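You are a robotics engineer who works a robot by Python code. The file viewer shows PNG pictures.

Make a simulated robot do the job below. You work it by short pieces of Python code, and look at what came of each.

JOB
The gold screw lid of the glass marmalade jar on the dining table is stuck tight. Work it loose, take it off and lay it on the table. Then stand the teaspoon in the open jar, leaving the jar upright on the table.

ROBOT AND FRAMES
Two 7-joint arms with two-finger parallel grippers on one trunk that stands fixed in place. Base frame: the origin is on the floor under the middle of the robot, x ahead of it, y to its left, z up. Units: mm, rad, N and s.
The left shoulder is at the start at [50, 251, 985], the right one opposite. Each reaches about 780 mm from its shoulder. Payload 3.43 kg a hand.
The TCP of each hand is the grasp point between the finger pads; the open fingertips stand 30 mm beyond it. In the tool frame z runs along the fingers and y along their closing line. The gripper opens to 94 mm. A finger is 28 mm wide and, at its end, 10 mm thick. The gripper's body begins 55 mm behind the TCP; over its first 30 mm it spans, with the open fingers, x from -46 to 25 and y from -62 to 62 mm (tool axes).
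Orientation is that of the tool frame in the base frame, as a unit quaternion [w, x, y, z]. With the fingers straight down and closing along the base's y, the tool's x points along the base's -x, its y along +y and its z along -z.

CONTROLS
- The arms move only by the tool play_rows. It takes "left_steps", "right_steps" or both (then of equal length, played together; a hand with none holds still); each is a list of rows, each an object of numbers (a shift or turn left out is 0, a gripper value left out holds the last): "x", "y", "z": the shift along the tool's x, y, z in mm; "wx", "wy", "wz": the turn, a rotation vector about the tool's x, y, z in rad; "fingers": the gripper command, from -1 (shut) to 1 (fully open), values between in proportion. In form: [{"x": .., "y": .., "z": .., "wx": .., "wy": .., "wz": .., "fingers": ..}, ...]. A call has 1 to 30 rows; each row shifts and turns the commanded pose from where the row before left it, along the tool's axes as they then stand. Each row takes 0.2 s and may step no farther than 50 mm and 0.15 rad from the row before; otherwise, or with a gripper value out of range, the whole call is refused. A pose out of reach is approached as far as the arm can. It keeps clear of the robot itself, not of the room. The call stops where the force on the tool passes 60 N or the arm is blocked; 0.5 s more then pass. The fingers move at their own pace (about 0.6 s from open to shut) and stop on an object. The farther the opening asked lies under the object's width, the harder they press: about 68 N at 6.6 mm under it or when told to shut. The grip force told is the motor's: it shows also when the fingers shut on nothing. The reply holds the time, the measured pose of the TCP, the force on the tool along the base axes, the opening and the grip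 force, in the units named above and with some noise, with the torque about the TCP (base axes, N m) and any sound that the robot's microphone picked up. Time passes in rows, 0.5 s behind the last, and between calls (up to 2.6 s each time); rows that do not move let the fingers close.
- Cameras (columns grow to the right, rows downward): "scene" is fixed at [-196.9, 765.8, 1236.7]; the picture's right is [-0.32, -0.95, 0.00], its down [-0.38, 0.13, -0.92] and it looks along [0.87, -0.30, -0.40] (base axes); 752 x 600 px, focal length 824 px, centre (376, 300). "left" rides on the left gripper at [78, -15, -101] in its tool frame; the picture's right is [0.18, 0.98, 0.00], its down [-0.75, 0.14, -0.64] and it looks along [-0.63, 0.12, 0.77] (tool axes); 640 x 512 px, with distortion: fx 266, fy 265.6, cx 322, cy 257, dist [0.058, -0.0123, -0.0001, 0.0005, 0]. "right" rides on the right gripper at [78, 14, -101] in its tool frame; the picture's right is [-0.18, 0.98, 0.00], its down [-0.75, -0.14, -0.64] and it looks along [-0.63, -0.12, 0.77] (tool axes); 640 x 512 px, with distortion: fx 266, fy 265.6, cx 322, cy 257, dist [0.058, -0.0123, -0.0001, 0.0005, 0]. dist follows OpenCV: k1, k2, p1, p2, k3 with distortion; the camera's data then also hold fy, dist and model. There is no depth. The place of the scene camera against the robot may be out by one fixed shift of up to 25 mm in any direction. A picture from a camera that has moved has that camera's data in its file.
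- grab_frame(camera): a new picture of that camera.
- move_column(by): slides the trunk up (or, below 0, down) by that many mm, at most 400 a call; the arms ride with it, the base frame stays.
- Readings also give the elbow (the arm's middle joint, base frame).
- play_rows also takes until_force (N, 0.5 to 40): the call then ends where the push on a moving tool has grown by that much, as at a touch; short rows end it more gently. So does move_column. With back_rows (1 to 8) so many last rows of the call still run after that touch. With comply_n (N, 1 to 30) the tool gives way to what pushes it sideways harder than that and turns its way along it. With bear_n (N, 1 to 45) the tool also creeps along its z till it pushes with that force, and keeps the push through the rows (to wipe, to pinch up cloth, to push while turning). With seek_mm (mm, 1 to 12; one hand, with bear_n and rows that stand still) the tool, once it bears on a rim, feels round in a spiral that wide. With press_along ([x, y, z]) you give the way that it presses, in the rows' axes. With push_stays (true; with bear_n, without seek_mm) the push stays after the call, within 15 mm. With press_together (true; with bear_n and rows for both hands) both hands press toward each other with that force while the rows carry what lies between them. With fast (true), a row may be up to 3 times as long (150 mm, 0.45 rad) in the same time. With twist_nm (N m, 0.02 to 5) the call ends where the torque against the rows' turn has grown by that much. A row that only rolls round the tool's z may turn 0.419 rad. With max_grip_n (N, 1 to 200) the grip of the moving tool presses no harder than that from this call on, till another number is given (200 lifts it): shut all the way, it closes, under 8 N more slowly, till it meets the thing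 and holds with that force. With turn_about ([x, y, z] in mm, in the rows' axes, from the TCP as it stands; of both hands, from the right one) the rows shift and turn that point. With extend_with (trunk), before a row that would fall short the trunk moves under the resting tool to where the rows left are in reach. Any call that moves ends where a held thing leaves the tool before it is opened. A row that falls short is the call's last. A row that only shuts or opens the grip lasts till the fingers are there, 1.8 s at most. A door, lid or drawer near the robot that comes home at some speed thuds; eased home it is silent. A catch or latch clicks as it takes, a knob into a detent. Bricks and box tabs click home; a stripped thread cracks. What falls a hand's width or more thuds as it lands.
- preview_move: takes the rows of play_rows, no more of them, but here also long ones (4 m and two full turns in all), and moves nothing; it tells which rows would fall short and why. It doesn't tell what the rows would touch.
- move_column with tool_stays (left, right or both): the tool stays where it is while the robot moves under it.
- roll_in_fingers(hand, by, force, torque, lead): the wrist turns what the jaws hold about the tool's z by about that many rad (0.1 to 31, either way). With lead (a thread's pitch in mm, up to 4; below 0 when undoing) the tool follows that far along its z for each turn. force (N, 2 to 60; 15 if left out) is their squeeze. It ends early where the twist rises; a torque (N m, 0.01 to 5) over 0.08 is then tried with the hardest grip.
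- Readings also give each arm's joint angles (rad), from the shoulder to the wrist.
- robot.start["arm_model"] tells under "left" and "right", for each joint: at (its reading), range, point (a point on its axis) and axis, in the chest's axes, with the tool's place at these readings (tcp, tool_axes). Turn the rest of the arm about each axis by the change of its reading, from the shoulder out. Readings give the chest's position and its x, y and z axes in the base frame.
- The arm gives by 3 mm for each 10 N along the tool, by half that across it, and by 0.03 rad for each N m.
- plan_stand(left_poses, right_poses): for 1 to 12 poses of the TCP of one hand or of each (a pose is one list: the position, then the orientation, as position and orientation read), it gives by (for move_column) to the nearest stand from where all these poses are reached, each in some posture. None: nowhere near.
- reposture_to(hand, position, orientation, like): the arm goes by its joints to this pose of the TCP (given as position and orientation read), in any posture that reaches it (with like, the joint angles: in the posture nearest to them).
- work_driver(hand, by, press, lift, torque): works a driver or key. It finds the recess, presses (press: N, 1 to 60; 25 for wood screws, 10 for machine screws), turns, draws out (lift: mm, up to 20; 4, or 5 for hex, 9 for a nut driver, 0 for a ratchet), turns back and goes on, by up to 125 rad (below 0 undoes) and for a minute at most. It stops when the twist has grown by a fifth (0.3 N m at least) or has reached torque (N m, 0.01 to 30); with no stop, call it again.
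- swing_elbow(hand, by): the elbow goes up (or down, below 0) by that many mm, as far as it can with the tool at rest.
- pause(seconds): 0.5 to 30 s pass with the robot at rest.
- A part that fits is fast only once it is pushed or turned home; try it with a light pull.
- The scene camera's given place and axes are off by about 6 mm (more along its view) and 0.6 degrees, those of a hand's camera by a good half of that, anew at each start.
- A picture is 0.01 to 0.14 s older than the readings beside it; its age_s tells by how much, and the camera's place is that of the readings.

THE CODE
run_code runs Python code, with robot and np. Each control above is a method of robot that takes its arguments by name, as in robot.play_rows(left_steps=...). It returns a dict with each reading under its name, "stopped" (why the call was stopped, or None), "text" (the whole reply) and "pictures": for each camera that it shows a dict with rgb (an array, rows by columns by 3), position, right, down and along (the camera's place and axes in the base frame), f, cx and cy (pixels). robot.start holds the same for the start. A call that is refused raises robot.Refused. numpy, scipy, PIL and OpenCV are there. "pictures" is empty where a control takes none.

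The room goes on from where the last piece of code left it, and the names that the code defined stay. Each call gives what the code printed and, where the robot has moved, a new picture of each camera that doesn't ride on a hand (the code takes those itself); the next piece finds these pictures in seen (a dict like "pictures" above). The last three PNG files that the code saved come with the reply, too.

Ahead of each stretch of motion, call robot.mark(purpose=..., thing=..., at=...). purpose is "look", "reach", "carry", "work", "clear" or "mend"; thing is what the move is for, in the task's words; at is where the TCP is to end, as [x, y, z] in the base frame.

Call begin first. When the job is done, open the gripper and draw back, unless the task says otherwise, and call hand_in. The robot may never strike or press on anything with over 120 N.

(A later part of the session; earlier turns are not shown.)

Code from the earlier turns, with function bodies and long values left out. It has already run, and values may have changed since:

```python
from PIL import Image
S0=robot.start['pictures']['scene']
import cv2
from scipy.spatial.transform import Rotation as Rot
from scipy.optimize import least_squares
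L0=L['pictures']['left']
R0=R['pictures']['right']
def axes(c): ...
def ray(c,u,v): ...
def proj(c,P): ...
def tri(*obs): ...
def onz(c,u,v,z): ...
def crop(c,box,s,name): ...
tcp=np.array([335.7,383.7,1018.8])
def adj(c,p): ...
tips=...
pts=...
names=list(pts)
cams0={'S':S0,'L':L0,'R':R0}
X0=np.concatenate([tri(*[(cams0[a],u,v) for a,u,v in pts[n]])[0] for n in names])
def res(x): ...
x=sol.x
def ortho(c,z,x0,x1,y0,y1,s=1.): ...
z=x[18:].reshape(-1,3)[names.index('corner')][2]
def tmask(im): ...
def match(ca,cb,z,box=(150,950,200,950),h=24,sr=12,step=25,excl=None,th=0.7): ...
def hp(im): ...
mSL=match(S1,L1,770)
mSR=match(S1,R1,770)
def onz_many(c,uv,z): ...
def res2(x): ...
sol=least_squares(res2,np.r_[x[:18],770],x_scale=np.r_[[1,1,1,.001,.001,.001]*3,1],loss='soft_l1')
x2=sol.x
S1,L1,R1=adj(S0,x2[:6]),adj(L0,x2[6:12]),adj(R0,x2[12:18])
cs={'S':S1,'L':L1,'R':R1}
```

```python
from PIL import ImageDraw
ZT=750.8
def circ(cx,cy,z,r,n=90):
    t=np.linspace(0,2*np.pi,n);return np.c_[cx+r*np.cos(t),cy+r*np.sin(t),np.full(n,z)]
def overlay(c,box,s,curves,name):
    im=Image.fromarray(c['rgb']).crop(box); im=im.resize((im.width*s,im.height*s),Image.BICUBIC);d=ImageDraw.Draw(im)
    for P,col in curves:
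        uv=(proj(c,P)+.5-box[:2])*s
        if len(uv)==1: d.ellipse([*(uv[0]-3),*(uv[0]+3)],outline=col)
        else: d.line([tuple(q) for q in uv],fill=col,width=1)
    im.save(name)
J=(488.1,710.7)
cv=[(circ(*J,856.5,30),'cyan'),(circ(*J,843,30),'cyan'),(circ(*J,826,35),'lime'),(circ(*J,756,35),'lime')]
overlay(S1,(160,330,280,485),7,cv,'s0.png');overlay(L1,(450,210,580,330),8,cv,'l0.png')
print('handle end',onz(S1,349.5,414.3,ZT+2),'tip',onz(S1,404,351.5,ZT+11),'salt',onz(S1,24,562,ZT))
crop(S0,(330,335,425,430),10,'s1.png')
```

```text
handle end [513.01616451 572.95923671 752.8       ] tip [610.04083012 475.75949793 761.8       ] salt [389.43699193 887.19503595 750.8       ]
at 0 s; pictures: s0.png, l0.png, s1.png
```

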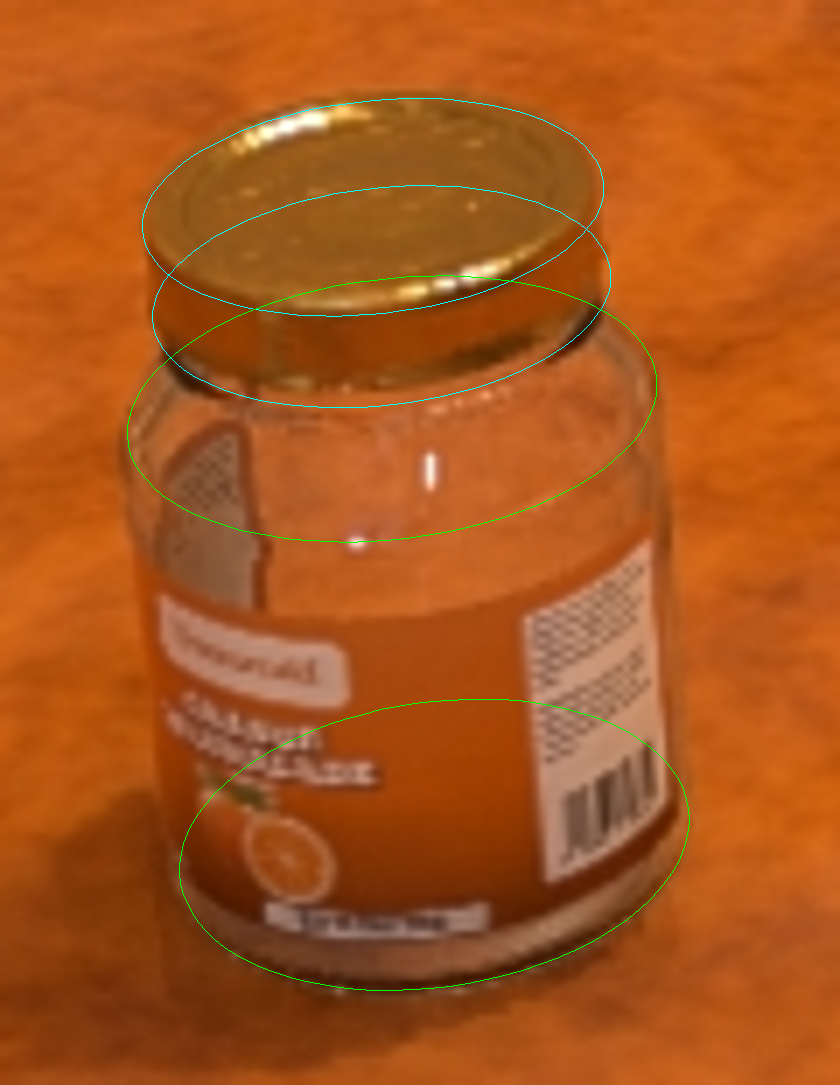

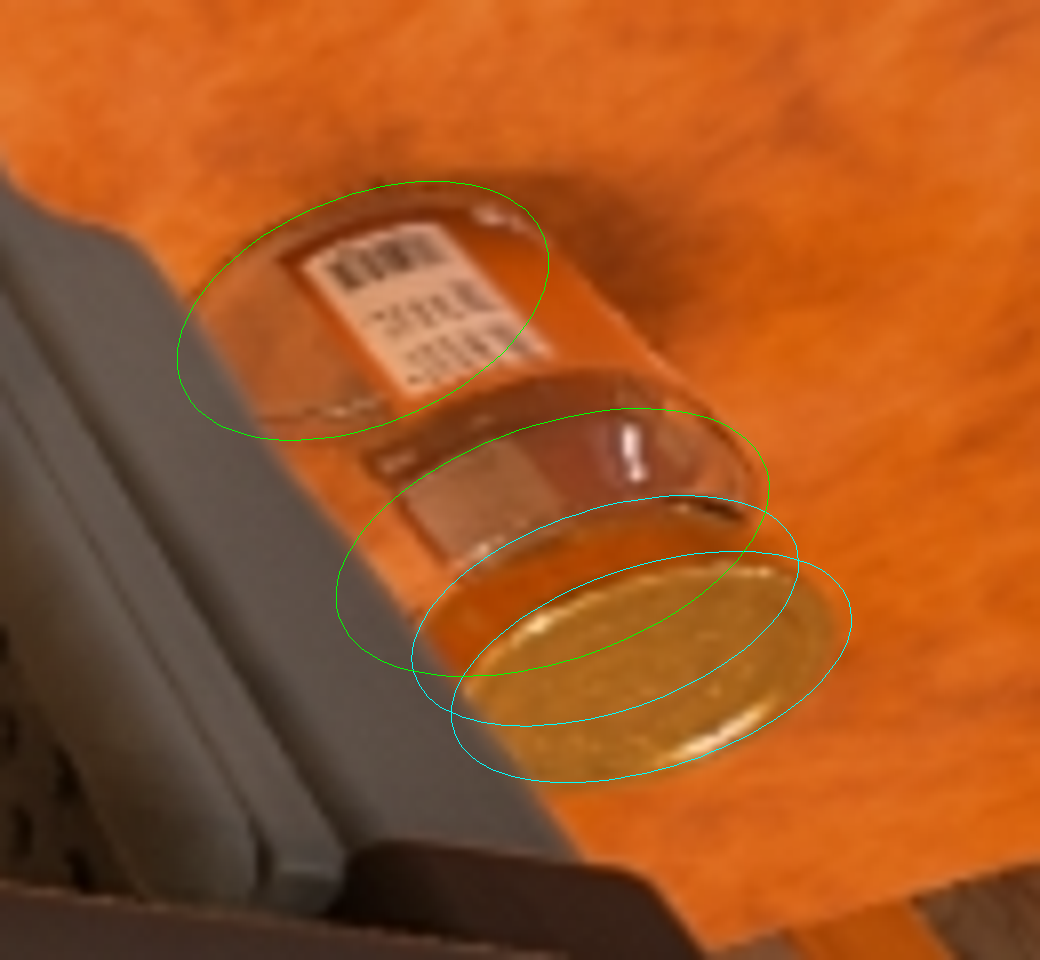

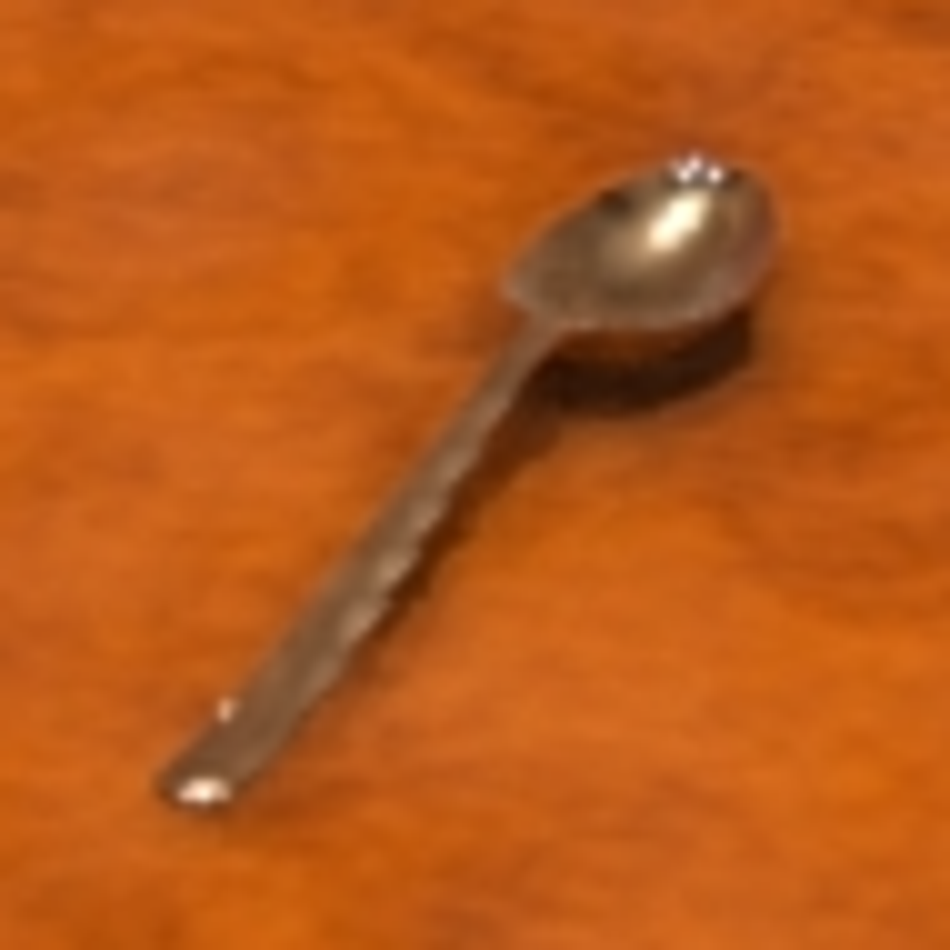

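```python
AM=robot.start['arm_model']; CH=np.array([0,0,985.])
def fk(h,q,all=False,ch=None):
    ch=CH if ch is None else ch
    m=AM[h];Rm=np.eye(3);t=np.zeros(3);ps=[];ax=[]
    for i in range(7):
        a=np.array(m['axis'][i]);a=a/np.linalg.norm(a);p=np.array(m['point'][i])
        ps.append(Rm@p+t+ch);ax.append(Rm@a)
        Ri=Rot.from_rotvec(a*(q[i]-m['at'][i])).as_matrix()
        t=t+Rm@(p-Ri@p);Rm=Rm@Ri
    P=Rm@np.array(m['tcp'])+t+ch;Rt=Rm@Rot.from_matrix(np.array(m['tool_axes']).T).as_matrix()
    return (P,Rt,np.array(ps),np.array(ax)) if all else (P,Rt)
def ik(h,P,Rt,q0,ch=None,w=0.02):
    rg=np.array(AM[h]['range']);q0=np.clip(q0,rg[:,0]+1e-3,rg[:,1]-1e-3)
    def f(q):
        p,r=fk(h,q,ch=ch);return np.r_[(p-P)/10,Rot.from_matrix(r@Rt.T).as_rotvec()*20,(q-q0)*w]
    s=least_squares(f,q0,bounds=(rg[:,0],rg[:,1]));return s.x,np.linalg.norm(s.fun[:3])*10,np.linalg.norm(s.fun[3:6])/20
def Rside(az,down,camup=True):
    az,d=np.radians([az,down]);z=np.array([np.cos(az)*np.cos(d),np.sin(az)*np.cos(d),-np.sin(d)])
    x=np.array([np.cos(az)*np.sin(d),np.sin(az)*np.sin(d),np.cos(d)])*(1 if camup else -1)
    return np.c_[x,np.cross(z,x),z]
def quat(Rm):
    q=Rot.from_matrix(Rm).as_quat();return [float(q[3]),*map(float,q[:3])]
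def Rq(q): return Rot.from_quat([*q[1:],q[0]]).as_matrix()
np.set_printoptions(suppress=True,precision=3,linewidth=160)
rng=np.random.default_rng(0)
def iks(h,P,Rt,n=25,ch=None):
    rg=np.array(AM[h]['range']);out=[]
    for k in range(n):
        q,e,er=ik(h,np.array(P,float),Rt,rng.uniform(rg[:,0],rg[:,1]),ch=ch,w=0.002)
        if e<1 and er<.01: out.append(q)
    return out
print('table edge',onz(S1,589,323,ZT),onz(S1,440,590,ZT),onz(S1,239,256,ZT),onz(S1,0,388,ZT))
for P,Rt in (([481,704,802],Rside(46,10)),([420,130,850],Rside(-35,10))):
    print(P)
    for q in sorted(iks('left',P,Rt),key=lambda q:q[2]): print(q.round(2),fk('left',q,True)[2][3].round(0))
```

```text
table edge [624.712 214.494 750.8  ] [251.41  579.543 750.8  ] [1011.304  601.338  750.8  ] [695.626 926.098 750.8  ]
[481, 704, 802]
[ 1.42  1.47 -1.91  1.46 -0.21 -0.8  -1.05] [ 97. 545. 971.]
[ 0.77  1.47 -1.19  1.46 -0.22 -0.79 -1.14] [ 89. 545. 955.]
[ 0.63  1.46 -1.04  1.46 -0.22 -0.78 -1.16] [ 88. 545. 951.]
[-0.02  1.16 -0.02  1.46 -0.23 -0.71 -1.65] [ 68. 524. 866.]
[ 0.1   0.75  0.37  1.46 -0.15 -0.62 -2.34] [ 91. 460. 776.]
[ 0.32  0.44  0.67  1.46 -0.02 -0.59 -3.  ] [148. 388. 739.]
[ 0.52  0.25  0.91  1.46  0.09 -0.6   2.79] [201. 340. 744.]
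[ 1.03  0.05  1.48  1.46  0.23 -0.7   1.85] [305. 284. 833.]
[ 1.67  0.23  2.2   1.46  0.17 -0.85  0.87] [ 336.  335. 1002.]
[ 1.81  0.35  2.37  1.46  0.12 -0.87  0.62] [ 320.  366. 1037.]
[420, 130, 850]
[ 2.02  0.83 -2.57  2.44 -0.57 -0.97 -0.91] [ 245.  464. 1060.]
[ 1.96  0.89 -2.49  2.44 -0.55 -0.93 -0.98] [ 238.  475. 1045.]
[ 1.9   0.94 -2.42  2.44  2.61  0.9   2.09] [ 232.  483. 1031.]
[ 1.52  1.09 -1.99  2.44  2.73  0.78  1.79] [204. 506. 969.]
[ 1.21  1.12 -1.66  2.44  2.83  0.73  1.59] [187. 511. 932.]
[ 1.12  1.12 -1.56  2.44  2.86  0.72  1.53] [182. 511. 921.]
[ 0.19  0.77 -0.51  2.44 -2.86  0.72  0.53] [108. 451. 771.]
[ 0.19  0.77 -0.51  2.44 -2.86  0.72  0.53] [108. 451. 771.]
[ 0.19  0.77 -0.51  2.44 -2.86  0.72  0.53] [108. 451. 771.]
[ 0.19  0.77 -0.51  2.44 -2.86  0.72  0.53] [108. 451. 771.]
[-0.02  0.27 -0.18  2.44  0.56 -0.95  3.  ] [ 65. 328. 697.]
[-0.02  0.27 -0.18  2.44 -2.58  0.95 -0.14] [ 65. 327. 697.]
[-0.03  0.17 -0.13  2.44  0.59 -1.01  2.9 ] [ 60. 299. 691.]
[-0.05 -0.17  0.01  2.44  0.62 -1.21  2.57] [ 54. 201. 691.]
[-0.05 -0.33  0.08  2.44  0.61 -1.3   2.43] [ 57. 155. 703.]
[-0.04 -0.4   0.11  2.44 -2.54  1.34 -0.77] [ 59. 137. 710.]
[-0.98  2.51  0.39  2.44 -0.61 -1.1  -0.68] [ 264.  420. 1107.]
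[-1.09  2.34  0.54  2.44 -0.58 -0.99 -0.87] [ 248.  458. 1068.]
[-1.15  2.28  0.61  2.44 -0.56 -0.95 -0.95] [ 241.  470. 1052.]
at 0 s; pictures: none, as the robot has not moved
```

```python
from scipy.spatial.transform import Slerp
ST=dict(robot.start)
def upd(r):
    global ST
    ST={**ST,**{k:v for k,v in r.items() if k!='pictures'}};return r
def pose(h): return np.array(ST[h+'_position'],float),Rq(ST[h+'_orientation'])
def torows(poses,fingers=None):
    rows=[]
    for i in range(1,len(poses)):
        (P0,R0_),(P1,R1_)=poses[i-1],poses[i]
        d=R0_.T@(np.array(P1)-P0);w=Rot.from_matrix(R0_.T@R1_).as_rotvec()
        r=dict(zip(('x','y','z','wx','wy','wz'),[round(float(v),5) for v in (*d,*w)]))
        if fingers is not None: r['fingers']=float(fingers[i-1] if np.ndim(fingers) else fingers)
        rows.append(r)
    return rows
def prof(n,a=3,b=3):
    v=np.array([min(1,(i+1)/(a+1),(n-i)/(b+1)) for i in range(n)]);return np.r_[0,np.cumsum(v)/v.sum()]
def bez(cp,s):
    cp=[np.array(c,float) for c in cp]
    while len(cp)>1: cp=[(1-s)*a+s*b for a,b in zip(cp,cp[1:])]
    return cp[0]
def slerp(Ra,Rb,s): return Ra@Rot.from_rotvec(s*Rot.from_matrix(Ra.T@Rb).as_rotvec()).as_matrix()
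def Rz(a): return Rot.from_rotvec([0,0,a]).as_matrix()
def mx(rows): return max(np.linalg.norm([r['x'],r['y'],r['z']]) for r in rows),max(np.linalg.norm([r['wx'],r['wy'],r['wz']]) for r in rows)
def track(h,poses,q):
    for k,(P,Rt) in enumerate(poses):
        q,e,er=ik(h,P,Rt,q)
        if k%3==0 or k==len(poses)-1: print(k,q.round(2),round(e,1),fk(h,q,True)[2][3].round(0),fk(h,q,True)[2][5].round(0))
    return q
Pl,Rl=pose('left');Pr,Rr=pose('right')
AZ=46;Rg=Rside(AZ,8);Pg=np.array([*J,799.])-12*Rg[:,2]
Ppre=Pg-85*Rg[:,2]+[0,0,15]
n=22;ss=prof(n,2,3)
pl=[(bez([Pl,Pl+[20,90,-20],Ppre-50*Rg[:,2]+[0,0,50],Ppre],s),slerp(Rl,Rg,s)) for s in ss]
rowsL=torows(pl);print(mx(rowsL),Ppre)
q=track('left',pl,np.array(ST['left_joint angles']))
print(robot.preview_move(left_steps=rowsL)['text'])
for P in ([420,110,980],[420,110,925],[400,90,925],[420,110,880]):
    q,e,er=ik('right',np.array(P),Rr,np.array(ST['right_joint angles']));print(P,q.round(2),e,er,fk('right',q,True)[2][3].round(0))
```

```text
(np.float64(19.62466577049403), np.float64(0.13047556437892882)) [421.374 641.603 827.5  ]
0 [-0.06  2.13  0.45  1.84  2.22 -1.73  0.48] 0.0 [  77.  498. 1150.] [ 336.  384. 1209.]
3 [-0.12  2.17  0.44  1.82  2.09 -1.79  0.25] 0.0 [  89.  491. 1158.] [ 352.  380. 1197.]
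6 [-0.18  2.19  0.37  1.86  1.83 -1.79 -0.06] 0.0 [ 100.  489. 1158.] [ 366.  378. 1159.]
9 [-0.2   2.17  0.25  1.95  1.51 -1.7  -0.31] 0.0 [ 103.  494. 1150.] [ 366.  384. 1103.]
12 [-0.22  2.15  0.05  2.03  1.13 -1.55 -0.48] 0.0 [ 104.  500. 1140.] [ 354.  400. 1035.]
15 [-0.27  2.13 -0.18  2.06  0.71 -1.36 -0.54] 0.0 [ 110.  505. 1130.] [333. 429. 964.]
18 [-0.38  2.11 -0.34  2.01  0.24 -1.22 -0.53] 0.0 [ 122.  510. 1114.] [309. 468. 898.]
21 [-0.49  2.07 -0.41  1.91 -0.1  -1.16 -0.51] 0.0 [ 131.  516. 1097.] [292. 502. 858.]
22 [-0.5   2.07 -0.41  1.9  -0.14 -1.15 -0.51] 0.0 [ 131.  516. 1095.] [291. 506. 854.]
every row is in reach
[420, 110, 980] [ 1.93 -0.31 -1.37  0.86 -1.36  1.85 -1.91] 4.340397610686864e-05 3.7034557593683495e-08 [ 309. -143. 1086.]
[420, 110, 925] [ 1.82 -0.26 -1.43  1.   -1.4   1.76 -1.85] 6.221382010143046e-05 4.0974549565106736e-07 [ 323. -156. 1058.]
[400, 90, 925] [ 1.81 -0.16 -1.42  1.2  -1.39  1.76 -1.75] 0.00012422582506832887 7.460689293617631e-07 [ 332. -185. 1057.]
[420, 110, 880] [ 1.74 -0.24 -1.49  1.07 -1.45  1.69 -1.82] 9.107501404077179e-05 6.27451174156594e-07 [ 330. -162. 1034.]
at 0 s; pictures: scene
```

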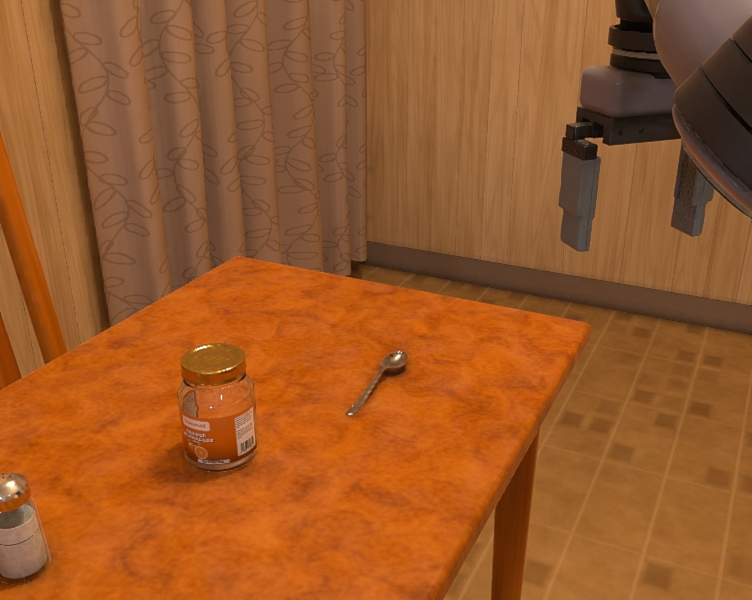

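```python
robot.mark(purpose='reach',thing='marmalade jar',at=[float(v) for v in Pg])
r=upd(robot.play_rows(left_steps=rowsL));print(r['text'])
CMD={'left':pl[-1],'right':(Pr,Rr)}
La=robot.grab_frame(camera='left')['pictures']['left']
Sa=robot.grab_frame(camera='scene')['pictures']['scene']
overlay(La,(0,0,640,512),2,cv,'l0.png')
```

```text
clock: 4.9
left_position: [422.2, 640.6, 826.6]
left_orientation: [-0.256, 0.695, 0.295, 0.604]
left_force: [-0.6, -0.9, -0.2]
left_ft_torque: [-0.02, 0.0, 0.02]
left_opening: 93.9
left_grasp_force: 0.1
left_joint angles: [-0.511, 2.07, -0.407, 1.894, -0.136, -1.152, -0.51]
left_elbow: [131.9, 514.1, 1094.6]
right_position: [397.7, 67.3, 1065.8]
right_orientation: [0.0, 0.0, 1.0, 0.0]
right_force: [-0.1, -0.3, -0.4]
right_ft_torque: [-0.02, -0.02, 0.0]
right_opening: 94.0
right_grasp_force: 0.0
right_joint angles: [2.075, -0.204, -1.269, 0.906, -1.269, 2.007, -1.888]
right_elbow: [300.4, -170.5, 1128.0]
left joints allow a turn about the tool's z of: [2.967, -4.014]
trunk travel left (down, up): [-200.0, 232.0]
chest position: [0.7, 0.3, 985.9]
chest axes: [[1.0, 0.0, 0.0], [0.0, 1.0, 0.0], [0.0, 0.0, 1.0]]
at 5 s; pictures: scene, l0.png
```

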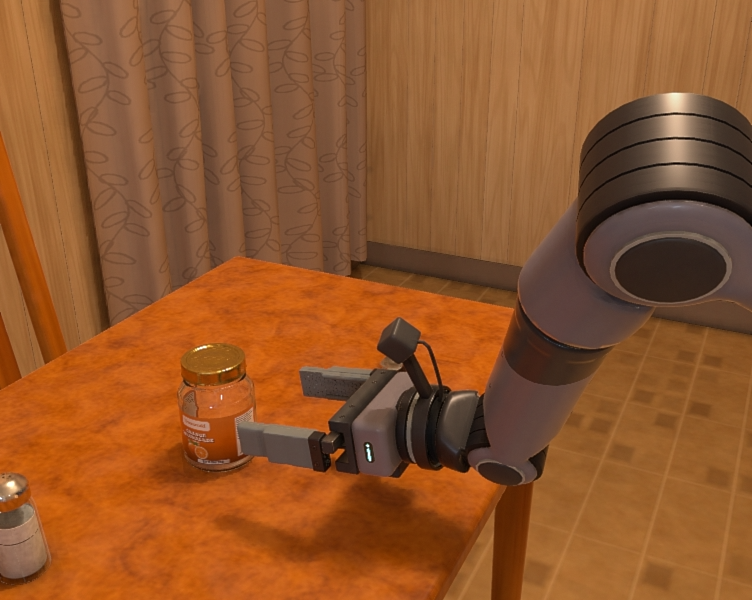

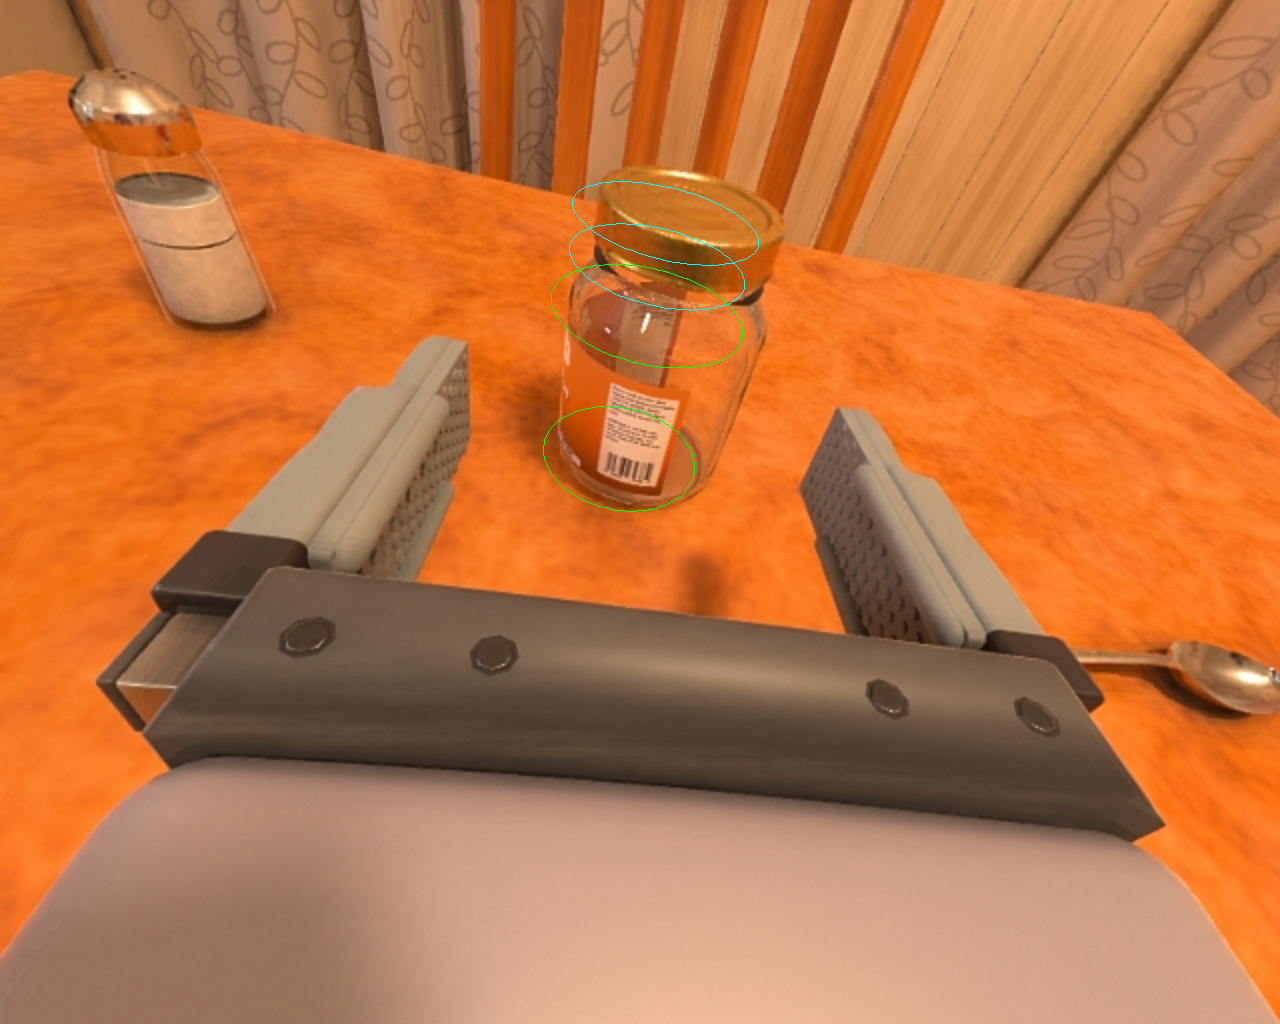

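```python
crop(Sa,(225,305,445,485),6,'s0.png');crop(La,(265,70,405,270),6,'l0.png');crop(S0,(170,335,270,480),8,'s1.png')
Pa,Ra=pose('left')
for yy in (47,57,-47,-57):
  for xx in (-14,14):
    print(xx,yy,((proj(S1,Pa+Ra@[xx,yy,30])[0]+.5-[225,305])*6).round(0))
print(La['position'],Pa+Ra@[78,-15,-101])
```

```text
-14 47 [486. 543.]
14 47 [458. 387.]
-14 57 [517. 514.]
14 57 [489. 359.]
-14 -47 [163. 847.]
14 -47 [127. 678.]
-14 -57 [125. 883.]
14 -57 [ 88. 713.]
[349.4 587.5 919.5] [349.443 586.981 917.932]
at 5 s; pictures: s0.png, l0.png, s1.png
```

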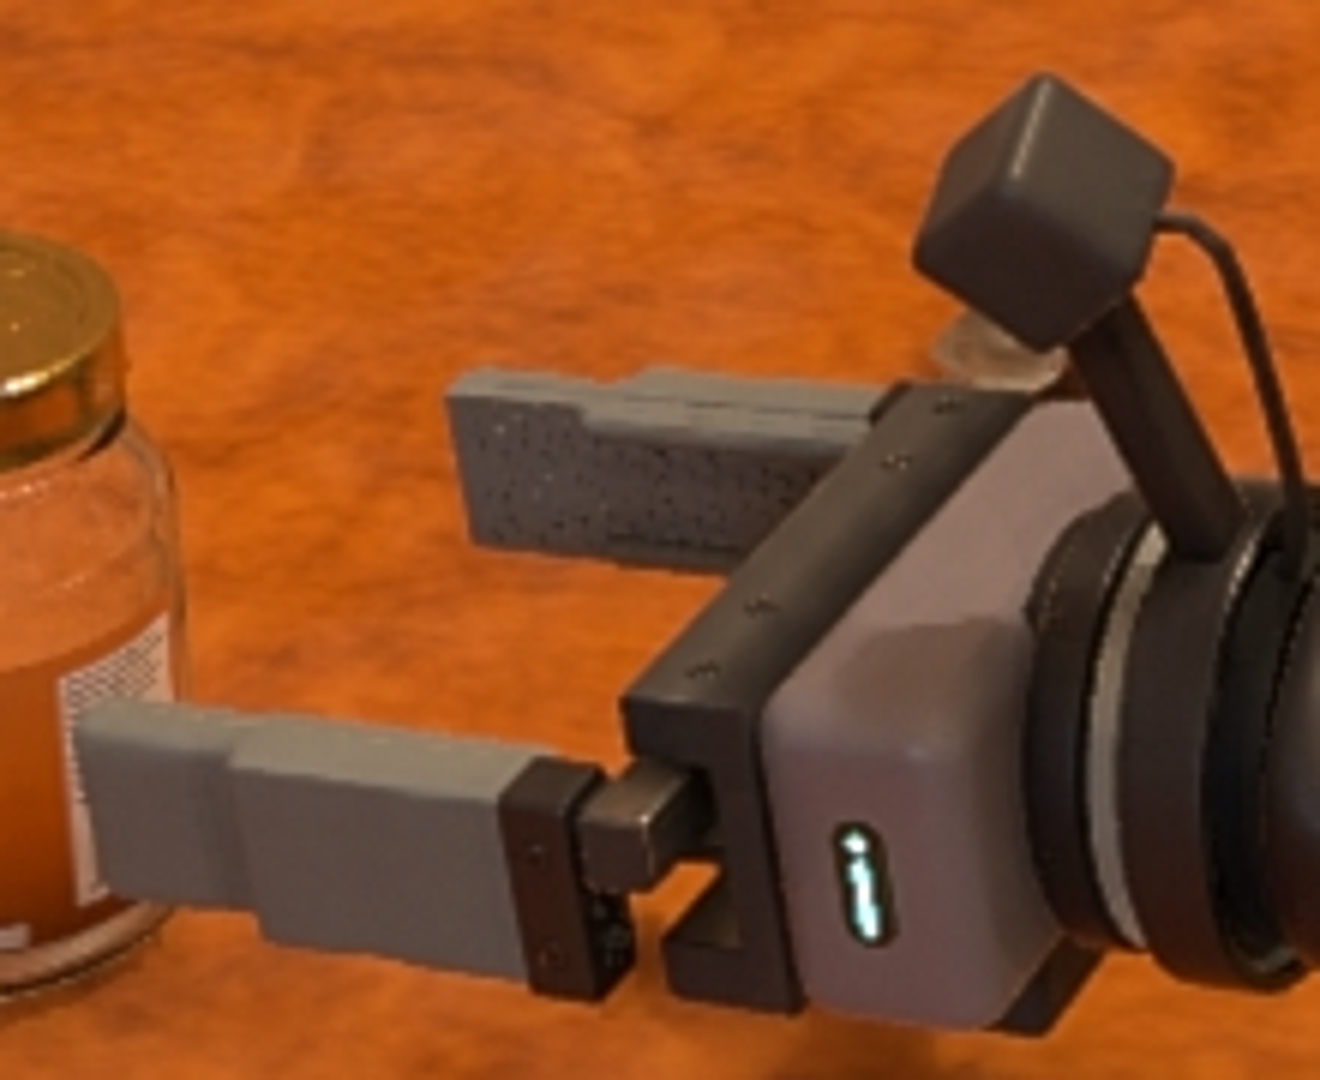

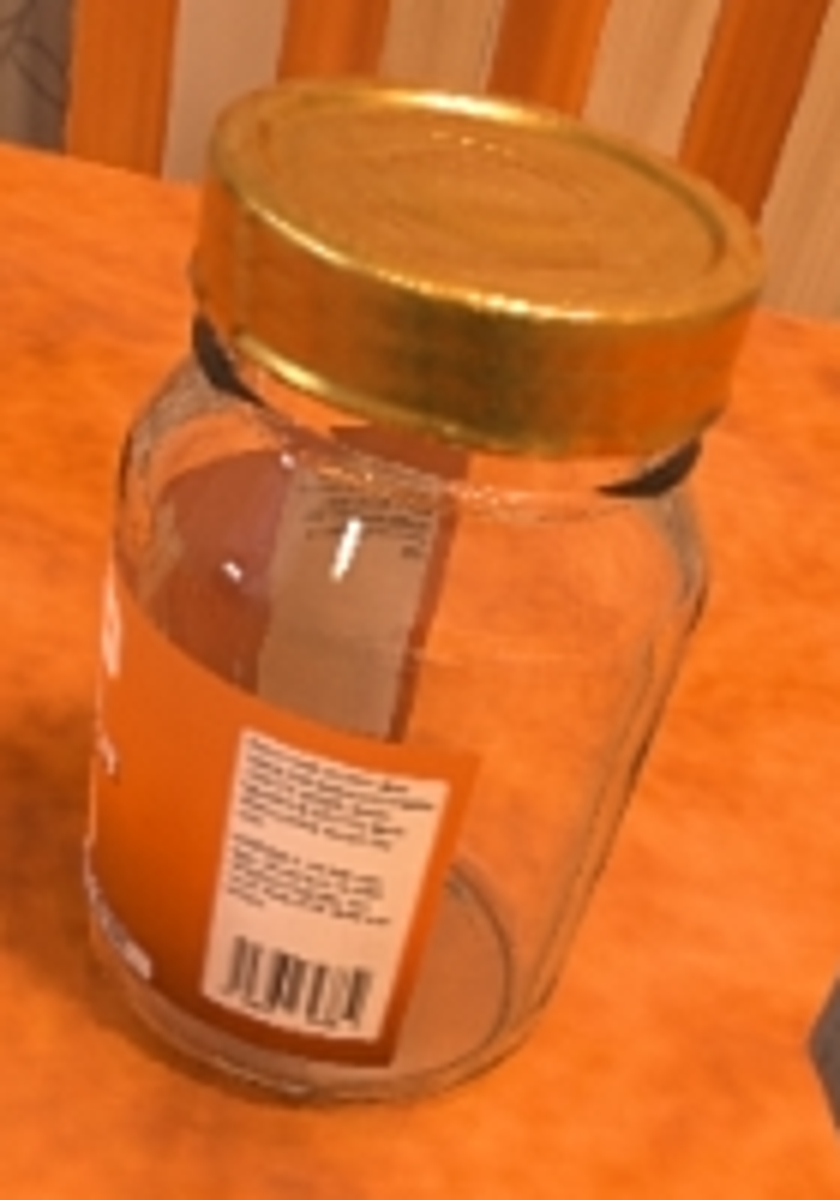

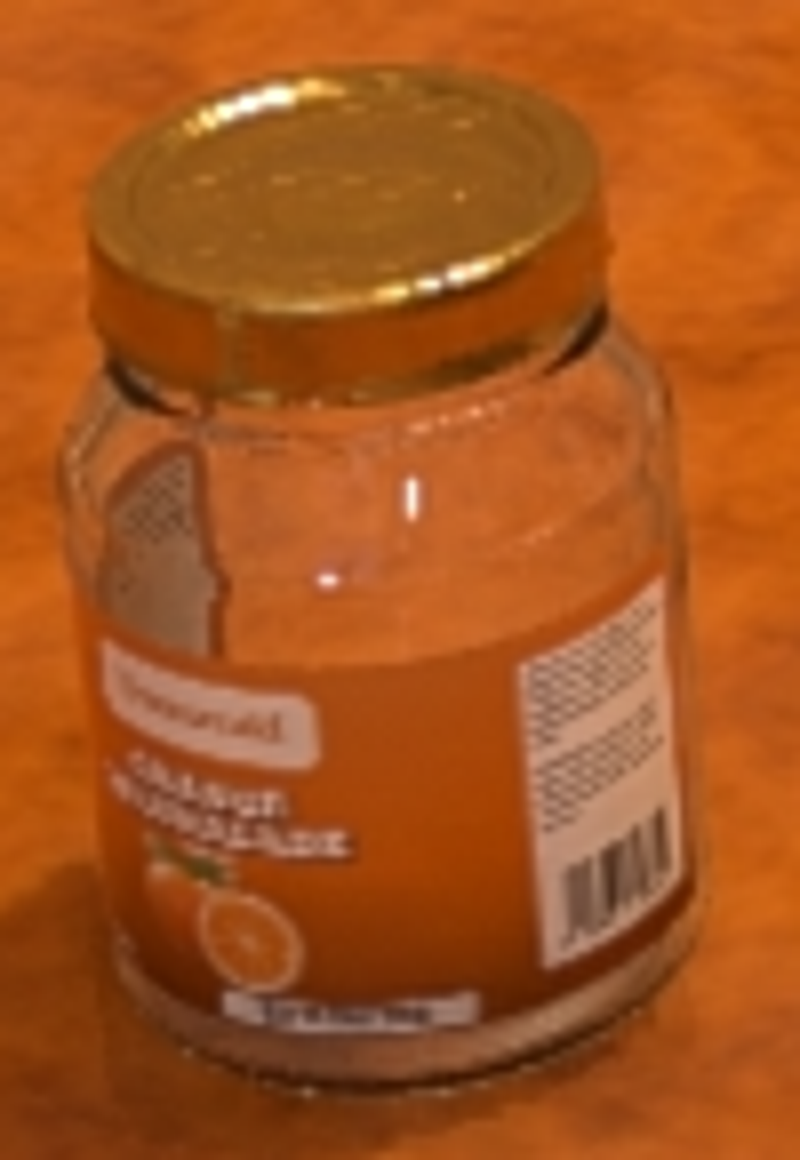

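```python
def adjh(c,p):  # correction in camera's own axes
    c=dict(c);M0=axes(c);M=M0@Rot.from_rotvec(p[3:6]).as_matrix()
    c['position']=np.array(c['position'])+M0@p[:3];c['right'],c['down'],c['along']=M.T;return c
def px(box,s,u,v): return (box[0]+u/s-.5,box[1]+v/s-.5)
P00,R00=np.array(robot.start['left_position']),Rq(robot.start['left_orientation'])
# (pose, sx, sy, outer, pixel)
tipsS=[((P00,R00),1,1,0,px((540,90),6,292,964)),((P00,R00),1,-1,0,px((540,90),6,917,880)),((P00,R00),-1,-1,0,px((540,90),6,787,815)),
 ((Pa,Ra),1,1,0,px((225,305),6,446,393)),((Pa,Ra),-1,1,0,px((225,305),6,474,545)),((Pa,Ra),1,-1,0,px((225,305),6,103,698))]
tipsL=[(1,-1,(467/2-.5,343/2-.5)),(-1,-1,(469/2-.5,440/2-.5)),(1,1,(838/2-.5,409/2-.5)),(-1,1,(800/2-.5,489/2-.5))]
bS=(170,335);bA=(265,70);b0=(450,210)
pts2={'tl':[('S',*px(bS,8,519,664)),('La',*px(bA,6,243,729)),('L0',*px(b0,8,556,353))],
 'tr':[('S',*px(bS,8,663,572)),('La',*px(bA,6,449,782)),('L0',*px(b0,8,408,398))],
 'bl':[('S',*px(bS,8,544,970)),('La',*px(bA,6,201,994)),('L0',*px(b0,8,436,222))],
 'br':[('S',*px(bS,8,682,878)),('La',*px(bA,6,378,1041)),('L0',*px(b0,8,300,266))],
 'lid':[('S',*px(bS,8,345,185)),('La',*px(bA,6,490,187)),('L0',*px(b0,8,648,668))],
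 'bowl':[('S',394.2,359.6),('L0',354.2,277.6),('R0',619.2,185.5)],
 'neck':[('S',383.2,367.3),('L0',365.7,273.2),('La',1168/2,659/2)],
 'far':[('S',239,255.5),('R0',582,332),('La',1152/2,312/2)]}
nm2=list(pts2)
mSA=match(S1,La,ZT,sr=16,th=.65);mLA=match(L1,La,ZT,sr=16,th=.65);print(len(mSA),len(mLA))
def cams(x): return {'S':adj(S0,x[:6]),'L0':adjh(adj(L0,x[22:28]),x[6:12]),'La':adjh(adj(La,x[28:34]),x[6:12]),'R0':adjh(R0,x[12:18])}
def res3(x):
    cs=cams(x);z=x[18];w,yi,zt=x[19:22]
    r=[x[:3]/15,x[3:6]/0.008,x[6:9]/2,x[9:12]/0.005,x[12:15]/2,x[15:18]/0.005,[(w-14)/1,(yi-47)/2,(zt-30)/1.5],x[22:25]/.4,x[25:28]/.001,x[28:31]/.4,x[31:34]/.001]
    for (P,Rm),sx,sy,o,uv in tipsS: r.append((proj(cs['S'],P+Rm@[sx*w,sy*yi,zt])[0]-uv)/0.8)
    for sx,sy,uv in tipsL: r.append((proj(cs['L0'],P00+R00@[sx*w,sy*yi,zt])[0]-uv)/1.0)
    for n,p in zip(nm2,x[34:].reshape(-1,3)):
        for a,u,v in pts2[n]: r.append((proj(cs[a],p)[0]-[u,v])/(1.2 if n in('far','neck','bowl','lid') else .5))
    for m,a,b in((mSL,'S','L0'),(mSR,'S','R0'),(mSA,'S','La'),(mLA,'L0','La')):
        if m: r.append((onz_many(cs[a],[q[0] for q in m],z)-onz_many(cs[b],[q[1] for q in m],z))[:,:2].ravel()/1.0)
    return np.concatenate(r)
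x0=np.r_[x2[:6],np.zeros(12),ZT,14,47,30,np.zeros(12)];c0=cams(x0)
x0=np.r_[x0,np.concatenate([tri(*[(c0[a],u,v) for a,u,v in pts2[n]])[0] for n in nm2])]
sc=np.r_[[1,1,1,.001,.001,.001]*3,1,1,1,1,[1,1,1,.001,.001,.001]*2,np.ones(len(x0)-34)]
sol=least_squares(res3,x0,x_scale=sc,loss='soft_l1');x3=sol.x
np.set_printoptions(precision=4)
print(x3[:18].reshape(3,6),x3[18:22],x3[22:34].reshape(2,6),sol.cost);print(sol.fun[33:105].round(1));print(np.std(sol.fun[105:]))
for n,p in zip(nm2,x3[34:].reshape(-1,3)):print(n,p.round(1))
C=cams(x3)
```

```text
7 7
[[  6.3607  13.4321 -17.3765   0.0086   0.012   -0.0001]
 [  0.658    0.7741   5.7364  -0.0051  -0.0029   0.0007]
 [  1.3291   1.7263   1.6095   0.0055  -0.0125  -0.0033]] [750.6738  13.8166  48.206   29.6201] [[-0.3697  0.7579 -0.2312 -0.0001  0.0001  0.0002]
 [-0.9928  0.0729 -0.4908 -0.      0.0004 -0.0001]] 25.917267297129325
[-0.2  0.1 -0.8 -0.3 -0.7 -0.1  0.1  0.6  0.2  1.2  0.3  0.6 -0.3 -0.2  0.7 -0.8  0.9 -1.1  0.4 -0.2  0.2  0.1 -0.2  0.1 -0.1  0.9 -0.1 -0.3 -0.2  0.4  0.1
  0.6 -0.1 -0.2 -0.2  0.  -0.3 -0.  -0.4 -0.9 -0.4  0.3 -0.5 -0.2  0.3 -0.4 -0.9  0.2 -0.5  1.5  0.1  0.3 -0.3  0.1  0.2  0.2  0.4  0.1  0.1  0.5 -0.1 -0.1
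 -1.   0.2  0.2 -0.1  0.9  0.6 -0.1 -0.3  0.1 -0.1]
0.26157982685581577
tl [459.8 696.1 809.2]
tr [473.8 676.8 809.6]
bl [460.  696.4 767.2]
br [474.8 677.3 766.6]
lid [492.9 706.5 857. ]
bowl [596.5 490.4 761.6]
neck [581.  508.8 763.3]
far [1014.9  597.8  750.1]
at 5 s; pictures: none, as the robot has not moved
```

```python
J=(492.9,706.5);ZT=750.7
fixL=lambda c:adjh(c,x3[6:12]); fixR=lambda c:adjh(c,x3[12:18]); fixS=lambda c:adj(c,x3[:6])
cv=[(circ(*J,856,28.7),'cyan'),(circ(*J,843.5,28.7),'cyan'),(circ(*J,826,34.7),'lime'),(circ(*J,758,34.7),'lime')]
overlay(C['S'],(160,330,280,485),7,cv,'s0.png');overlay(C['La'],(265,70,405,270),6,cv,'l0.png')
for n,p in zip(nm2[:4],x3[34:].reshape(-1,3)):print(np.linalg.norm(p[:2]-J))
```

```text
34.67883310466939
35.31465474655143
34.37359972868617
34.349027914921365
at 5 s; pictures: s0.png, l0.png
```

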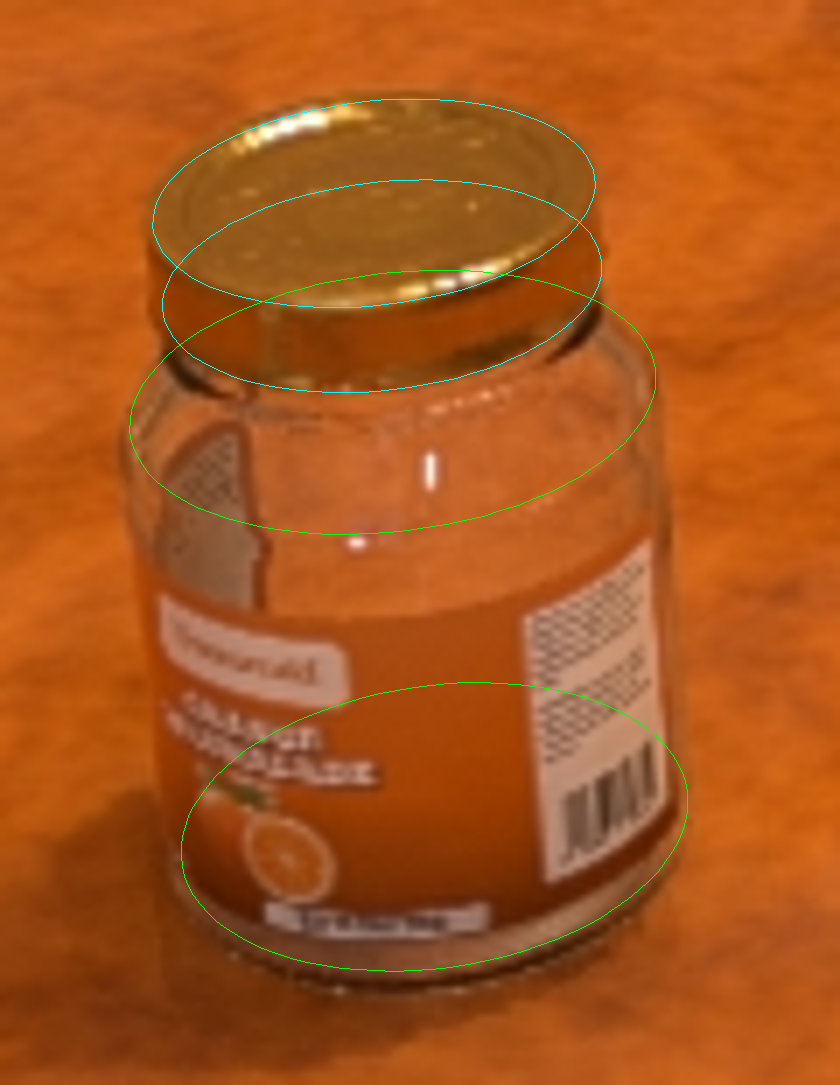

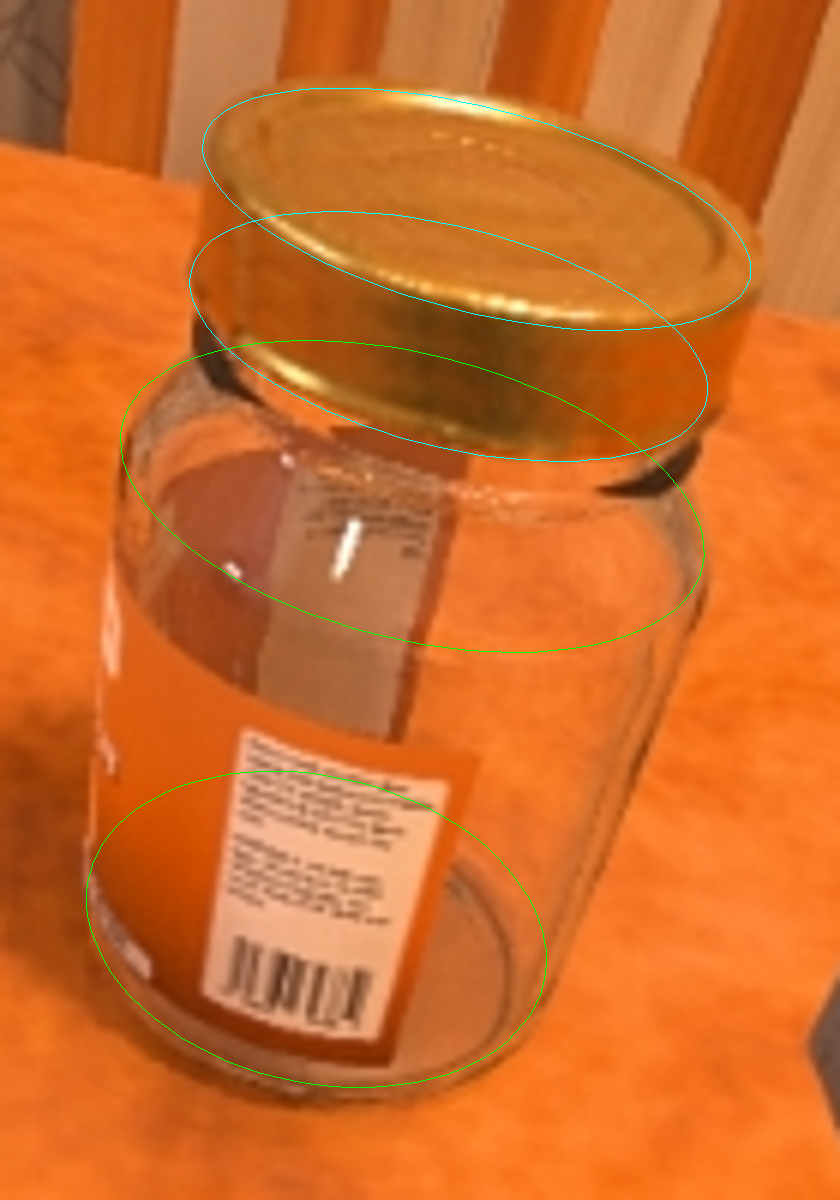

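```python
J=(493.2,706.3)
Pg=np.array([*J,800.])-8*Rg[:,2]
P0,R0c=CMD['left']
off=pose('left')[0]-P0;print('offset',off)
ss=prof(6,1,3)
pl=[(bez([P0,Pg-40*Rg[:,2]-off*.5,Pg-off*.5],s),Rg) for s in ss]
rows=torows(pl)+[{'fingers':-1}]
robot.mark(purpose='reach',thing='marmalade jar',at=[float(v) for v in Pg])
r=upd(robot.play_rows(left_steps=rows));print(r['text']);CMD['left']=pl[-1]
Lb=fixL(robot.grab_frame(camera='left')['pictures']['left'])
cv=[(circ(*J,856,29.7),'cyan'),(circ(*J,843.5,29.7),'cyan'),(circ(*J,826,35.3),'lime')]
overlay(Lb,(0,0,640,512),2,cv,'l0.png');print(Pg)
```

```text
offset [ 0.8261 -1.0031 -0.8998]
clock: 7.7
left_position: [488.0, 699.2, 801.9]
left_orientation: [-0.256, 0.695, 0.296, 0.604]
left_force: [0.7, 0.2, -0.8]
left_ft_torque: [0.01, -0.01, 0.03]
left_opening: 71.7
left_grasp_force: 67.6
left_joint angles: [-0.976, 2.042, 0.021, 1.442, -0.133, -0.915, -0.487]
left_elbow: [173.4, 516.6, 1047.7]
right_position: [397.5, 67.4, 1066.0]
right_orientation: [0.0, 0.0, 1.0, 0.0]
right_force: [0.9, 0.4, 0.4]
right_ft_torque: [0.01, 0.01, 0.01]
right_opening: 94.0
right_grasp_force: 0.1
right_joint angles: [2.075, -0.204, -1.269, 0.906, -1.269, 2.009, -1.888]
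right_elbow: [300.4, -170.5, 1128.0]
left joints allow a turn about the tool's z of: [3.142, -3.84]
trunk travel left (down, up): [-200.0, 232.0]
chest position: [0.7, 0.3, 985.9]
chest axes: [[1.0, 0.0, 0.0], [0.0, 1.0, 0.0], [0.0, 0.0, 1.0]]
[487.6968 700.6013 801.1134]
at 8 s; pictures: scene, l0.png
```

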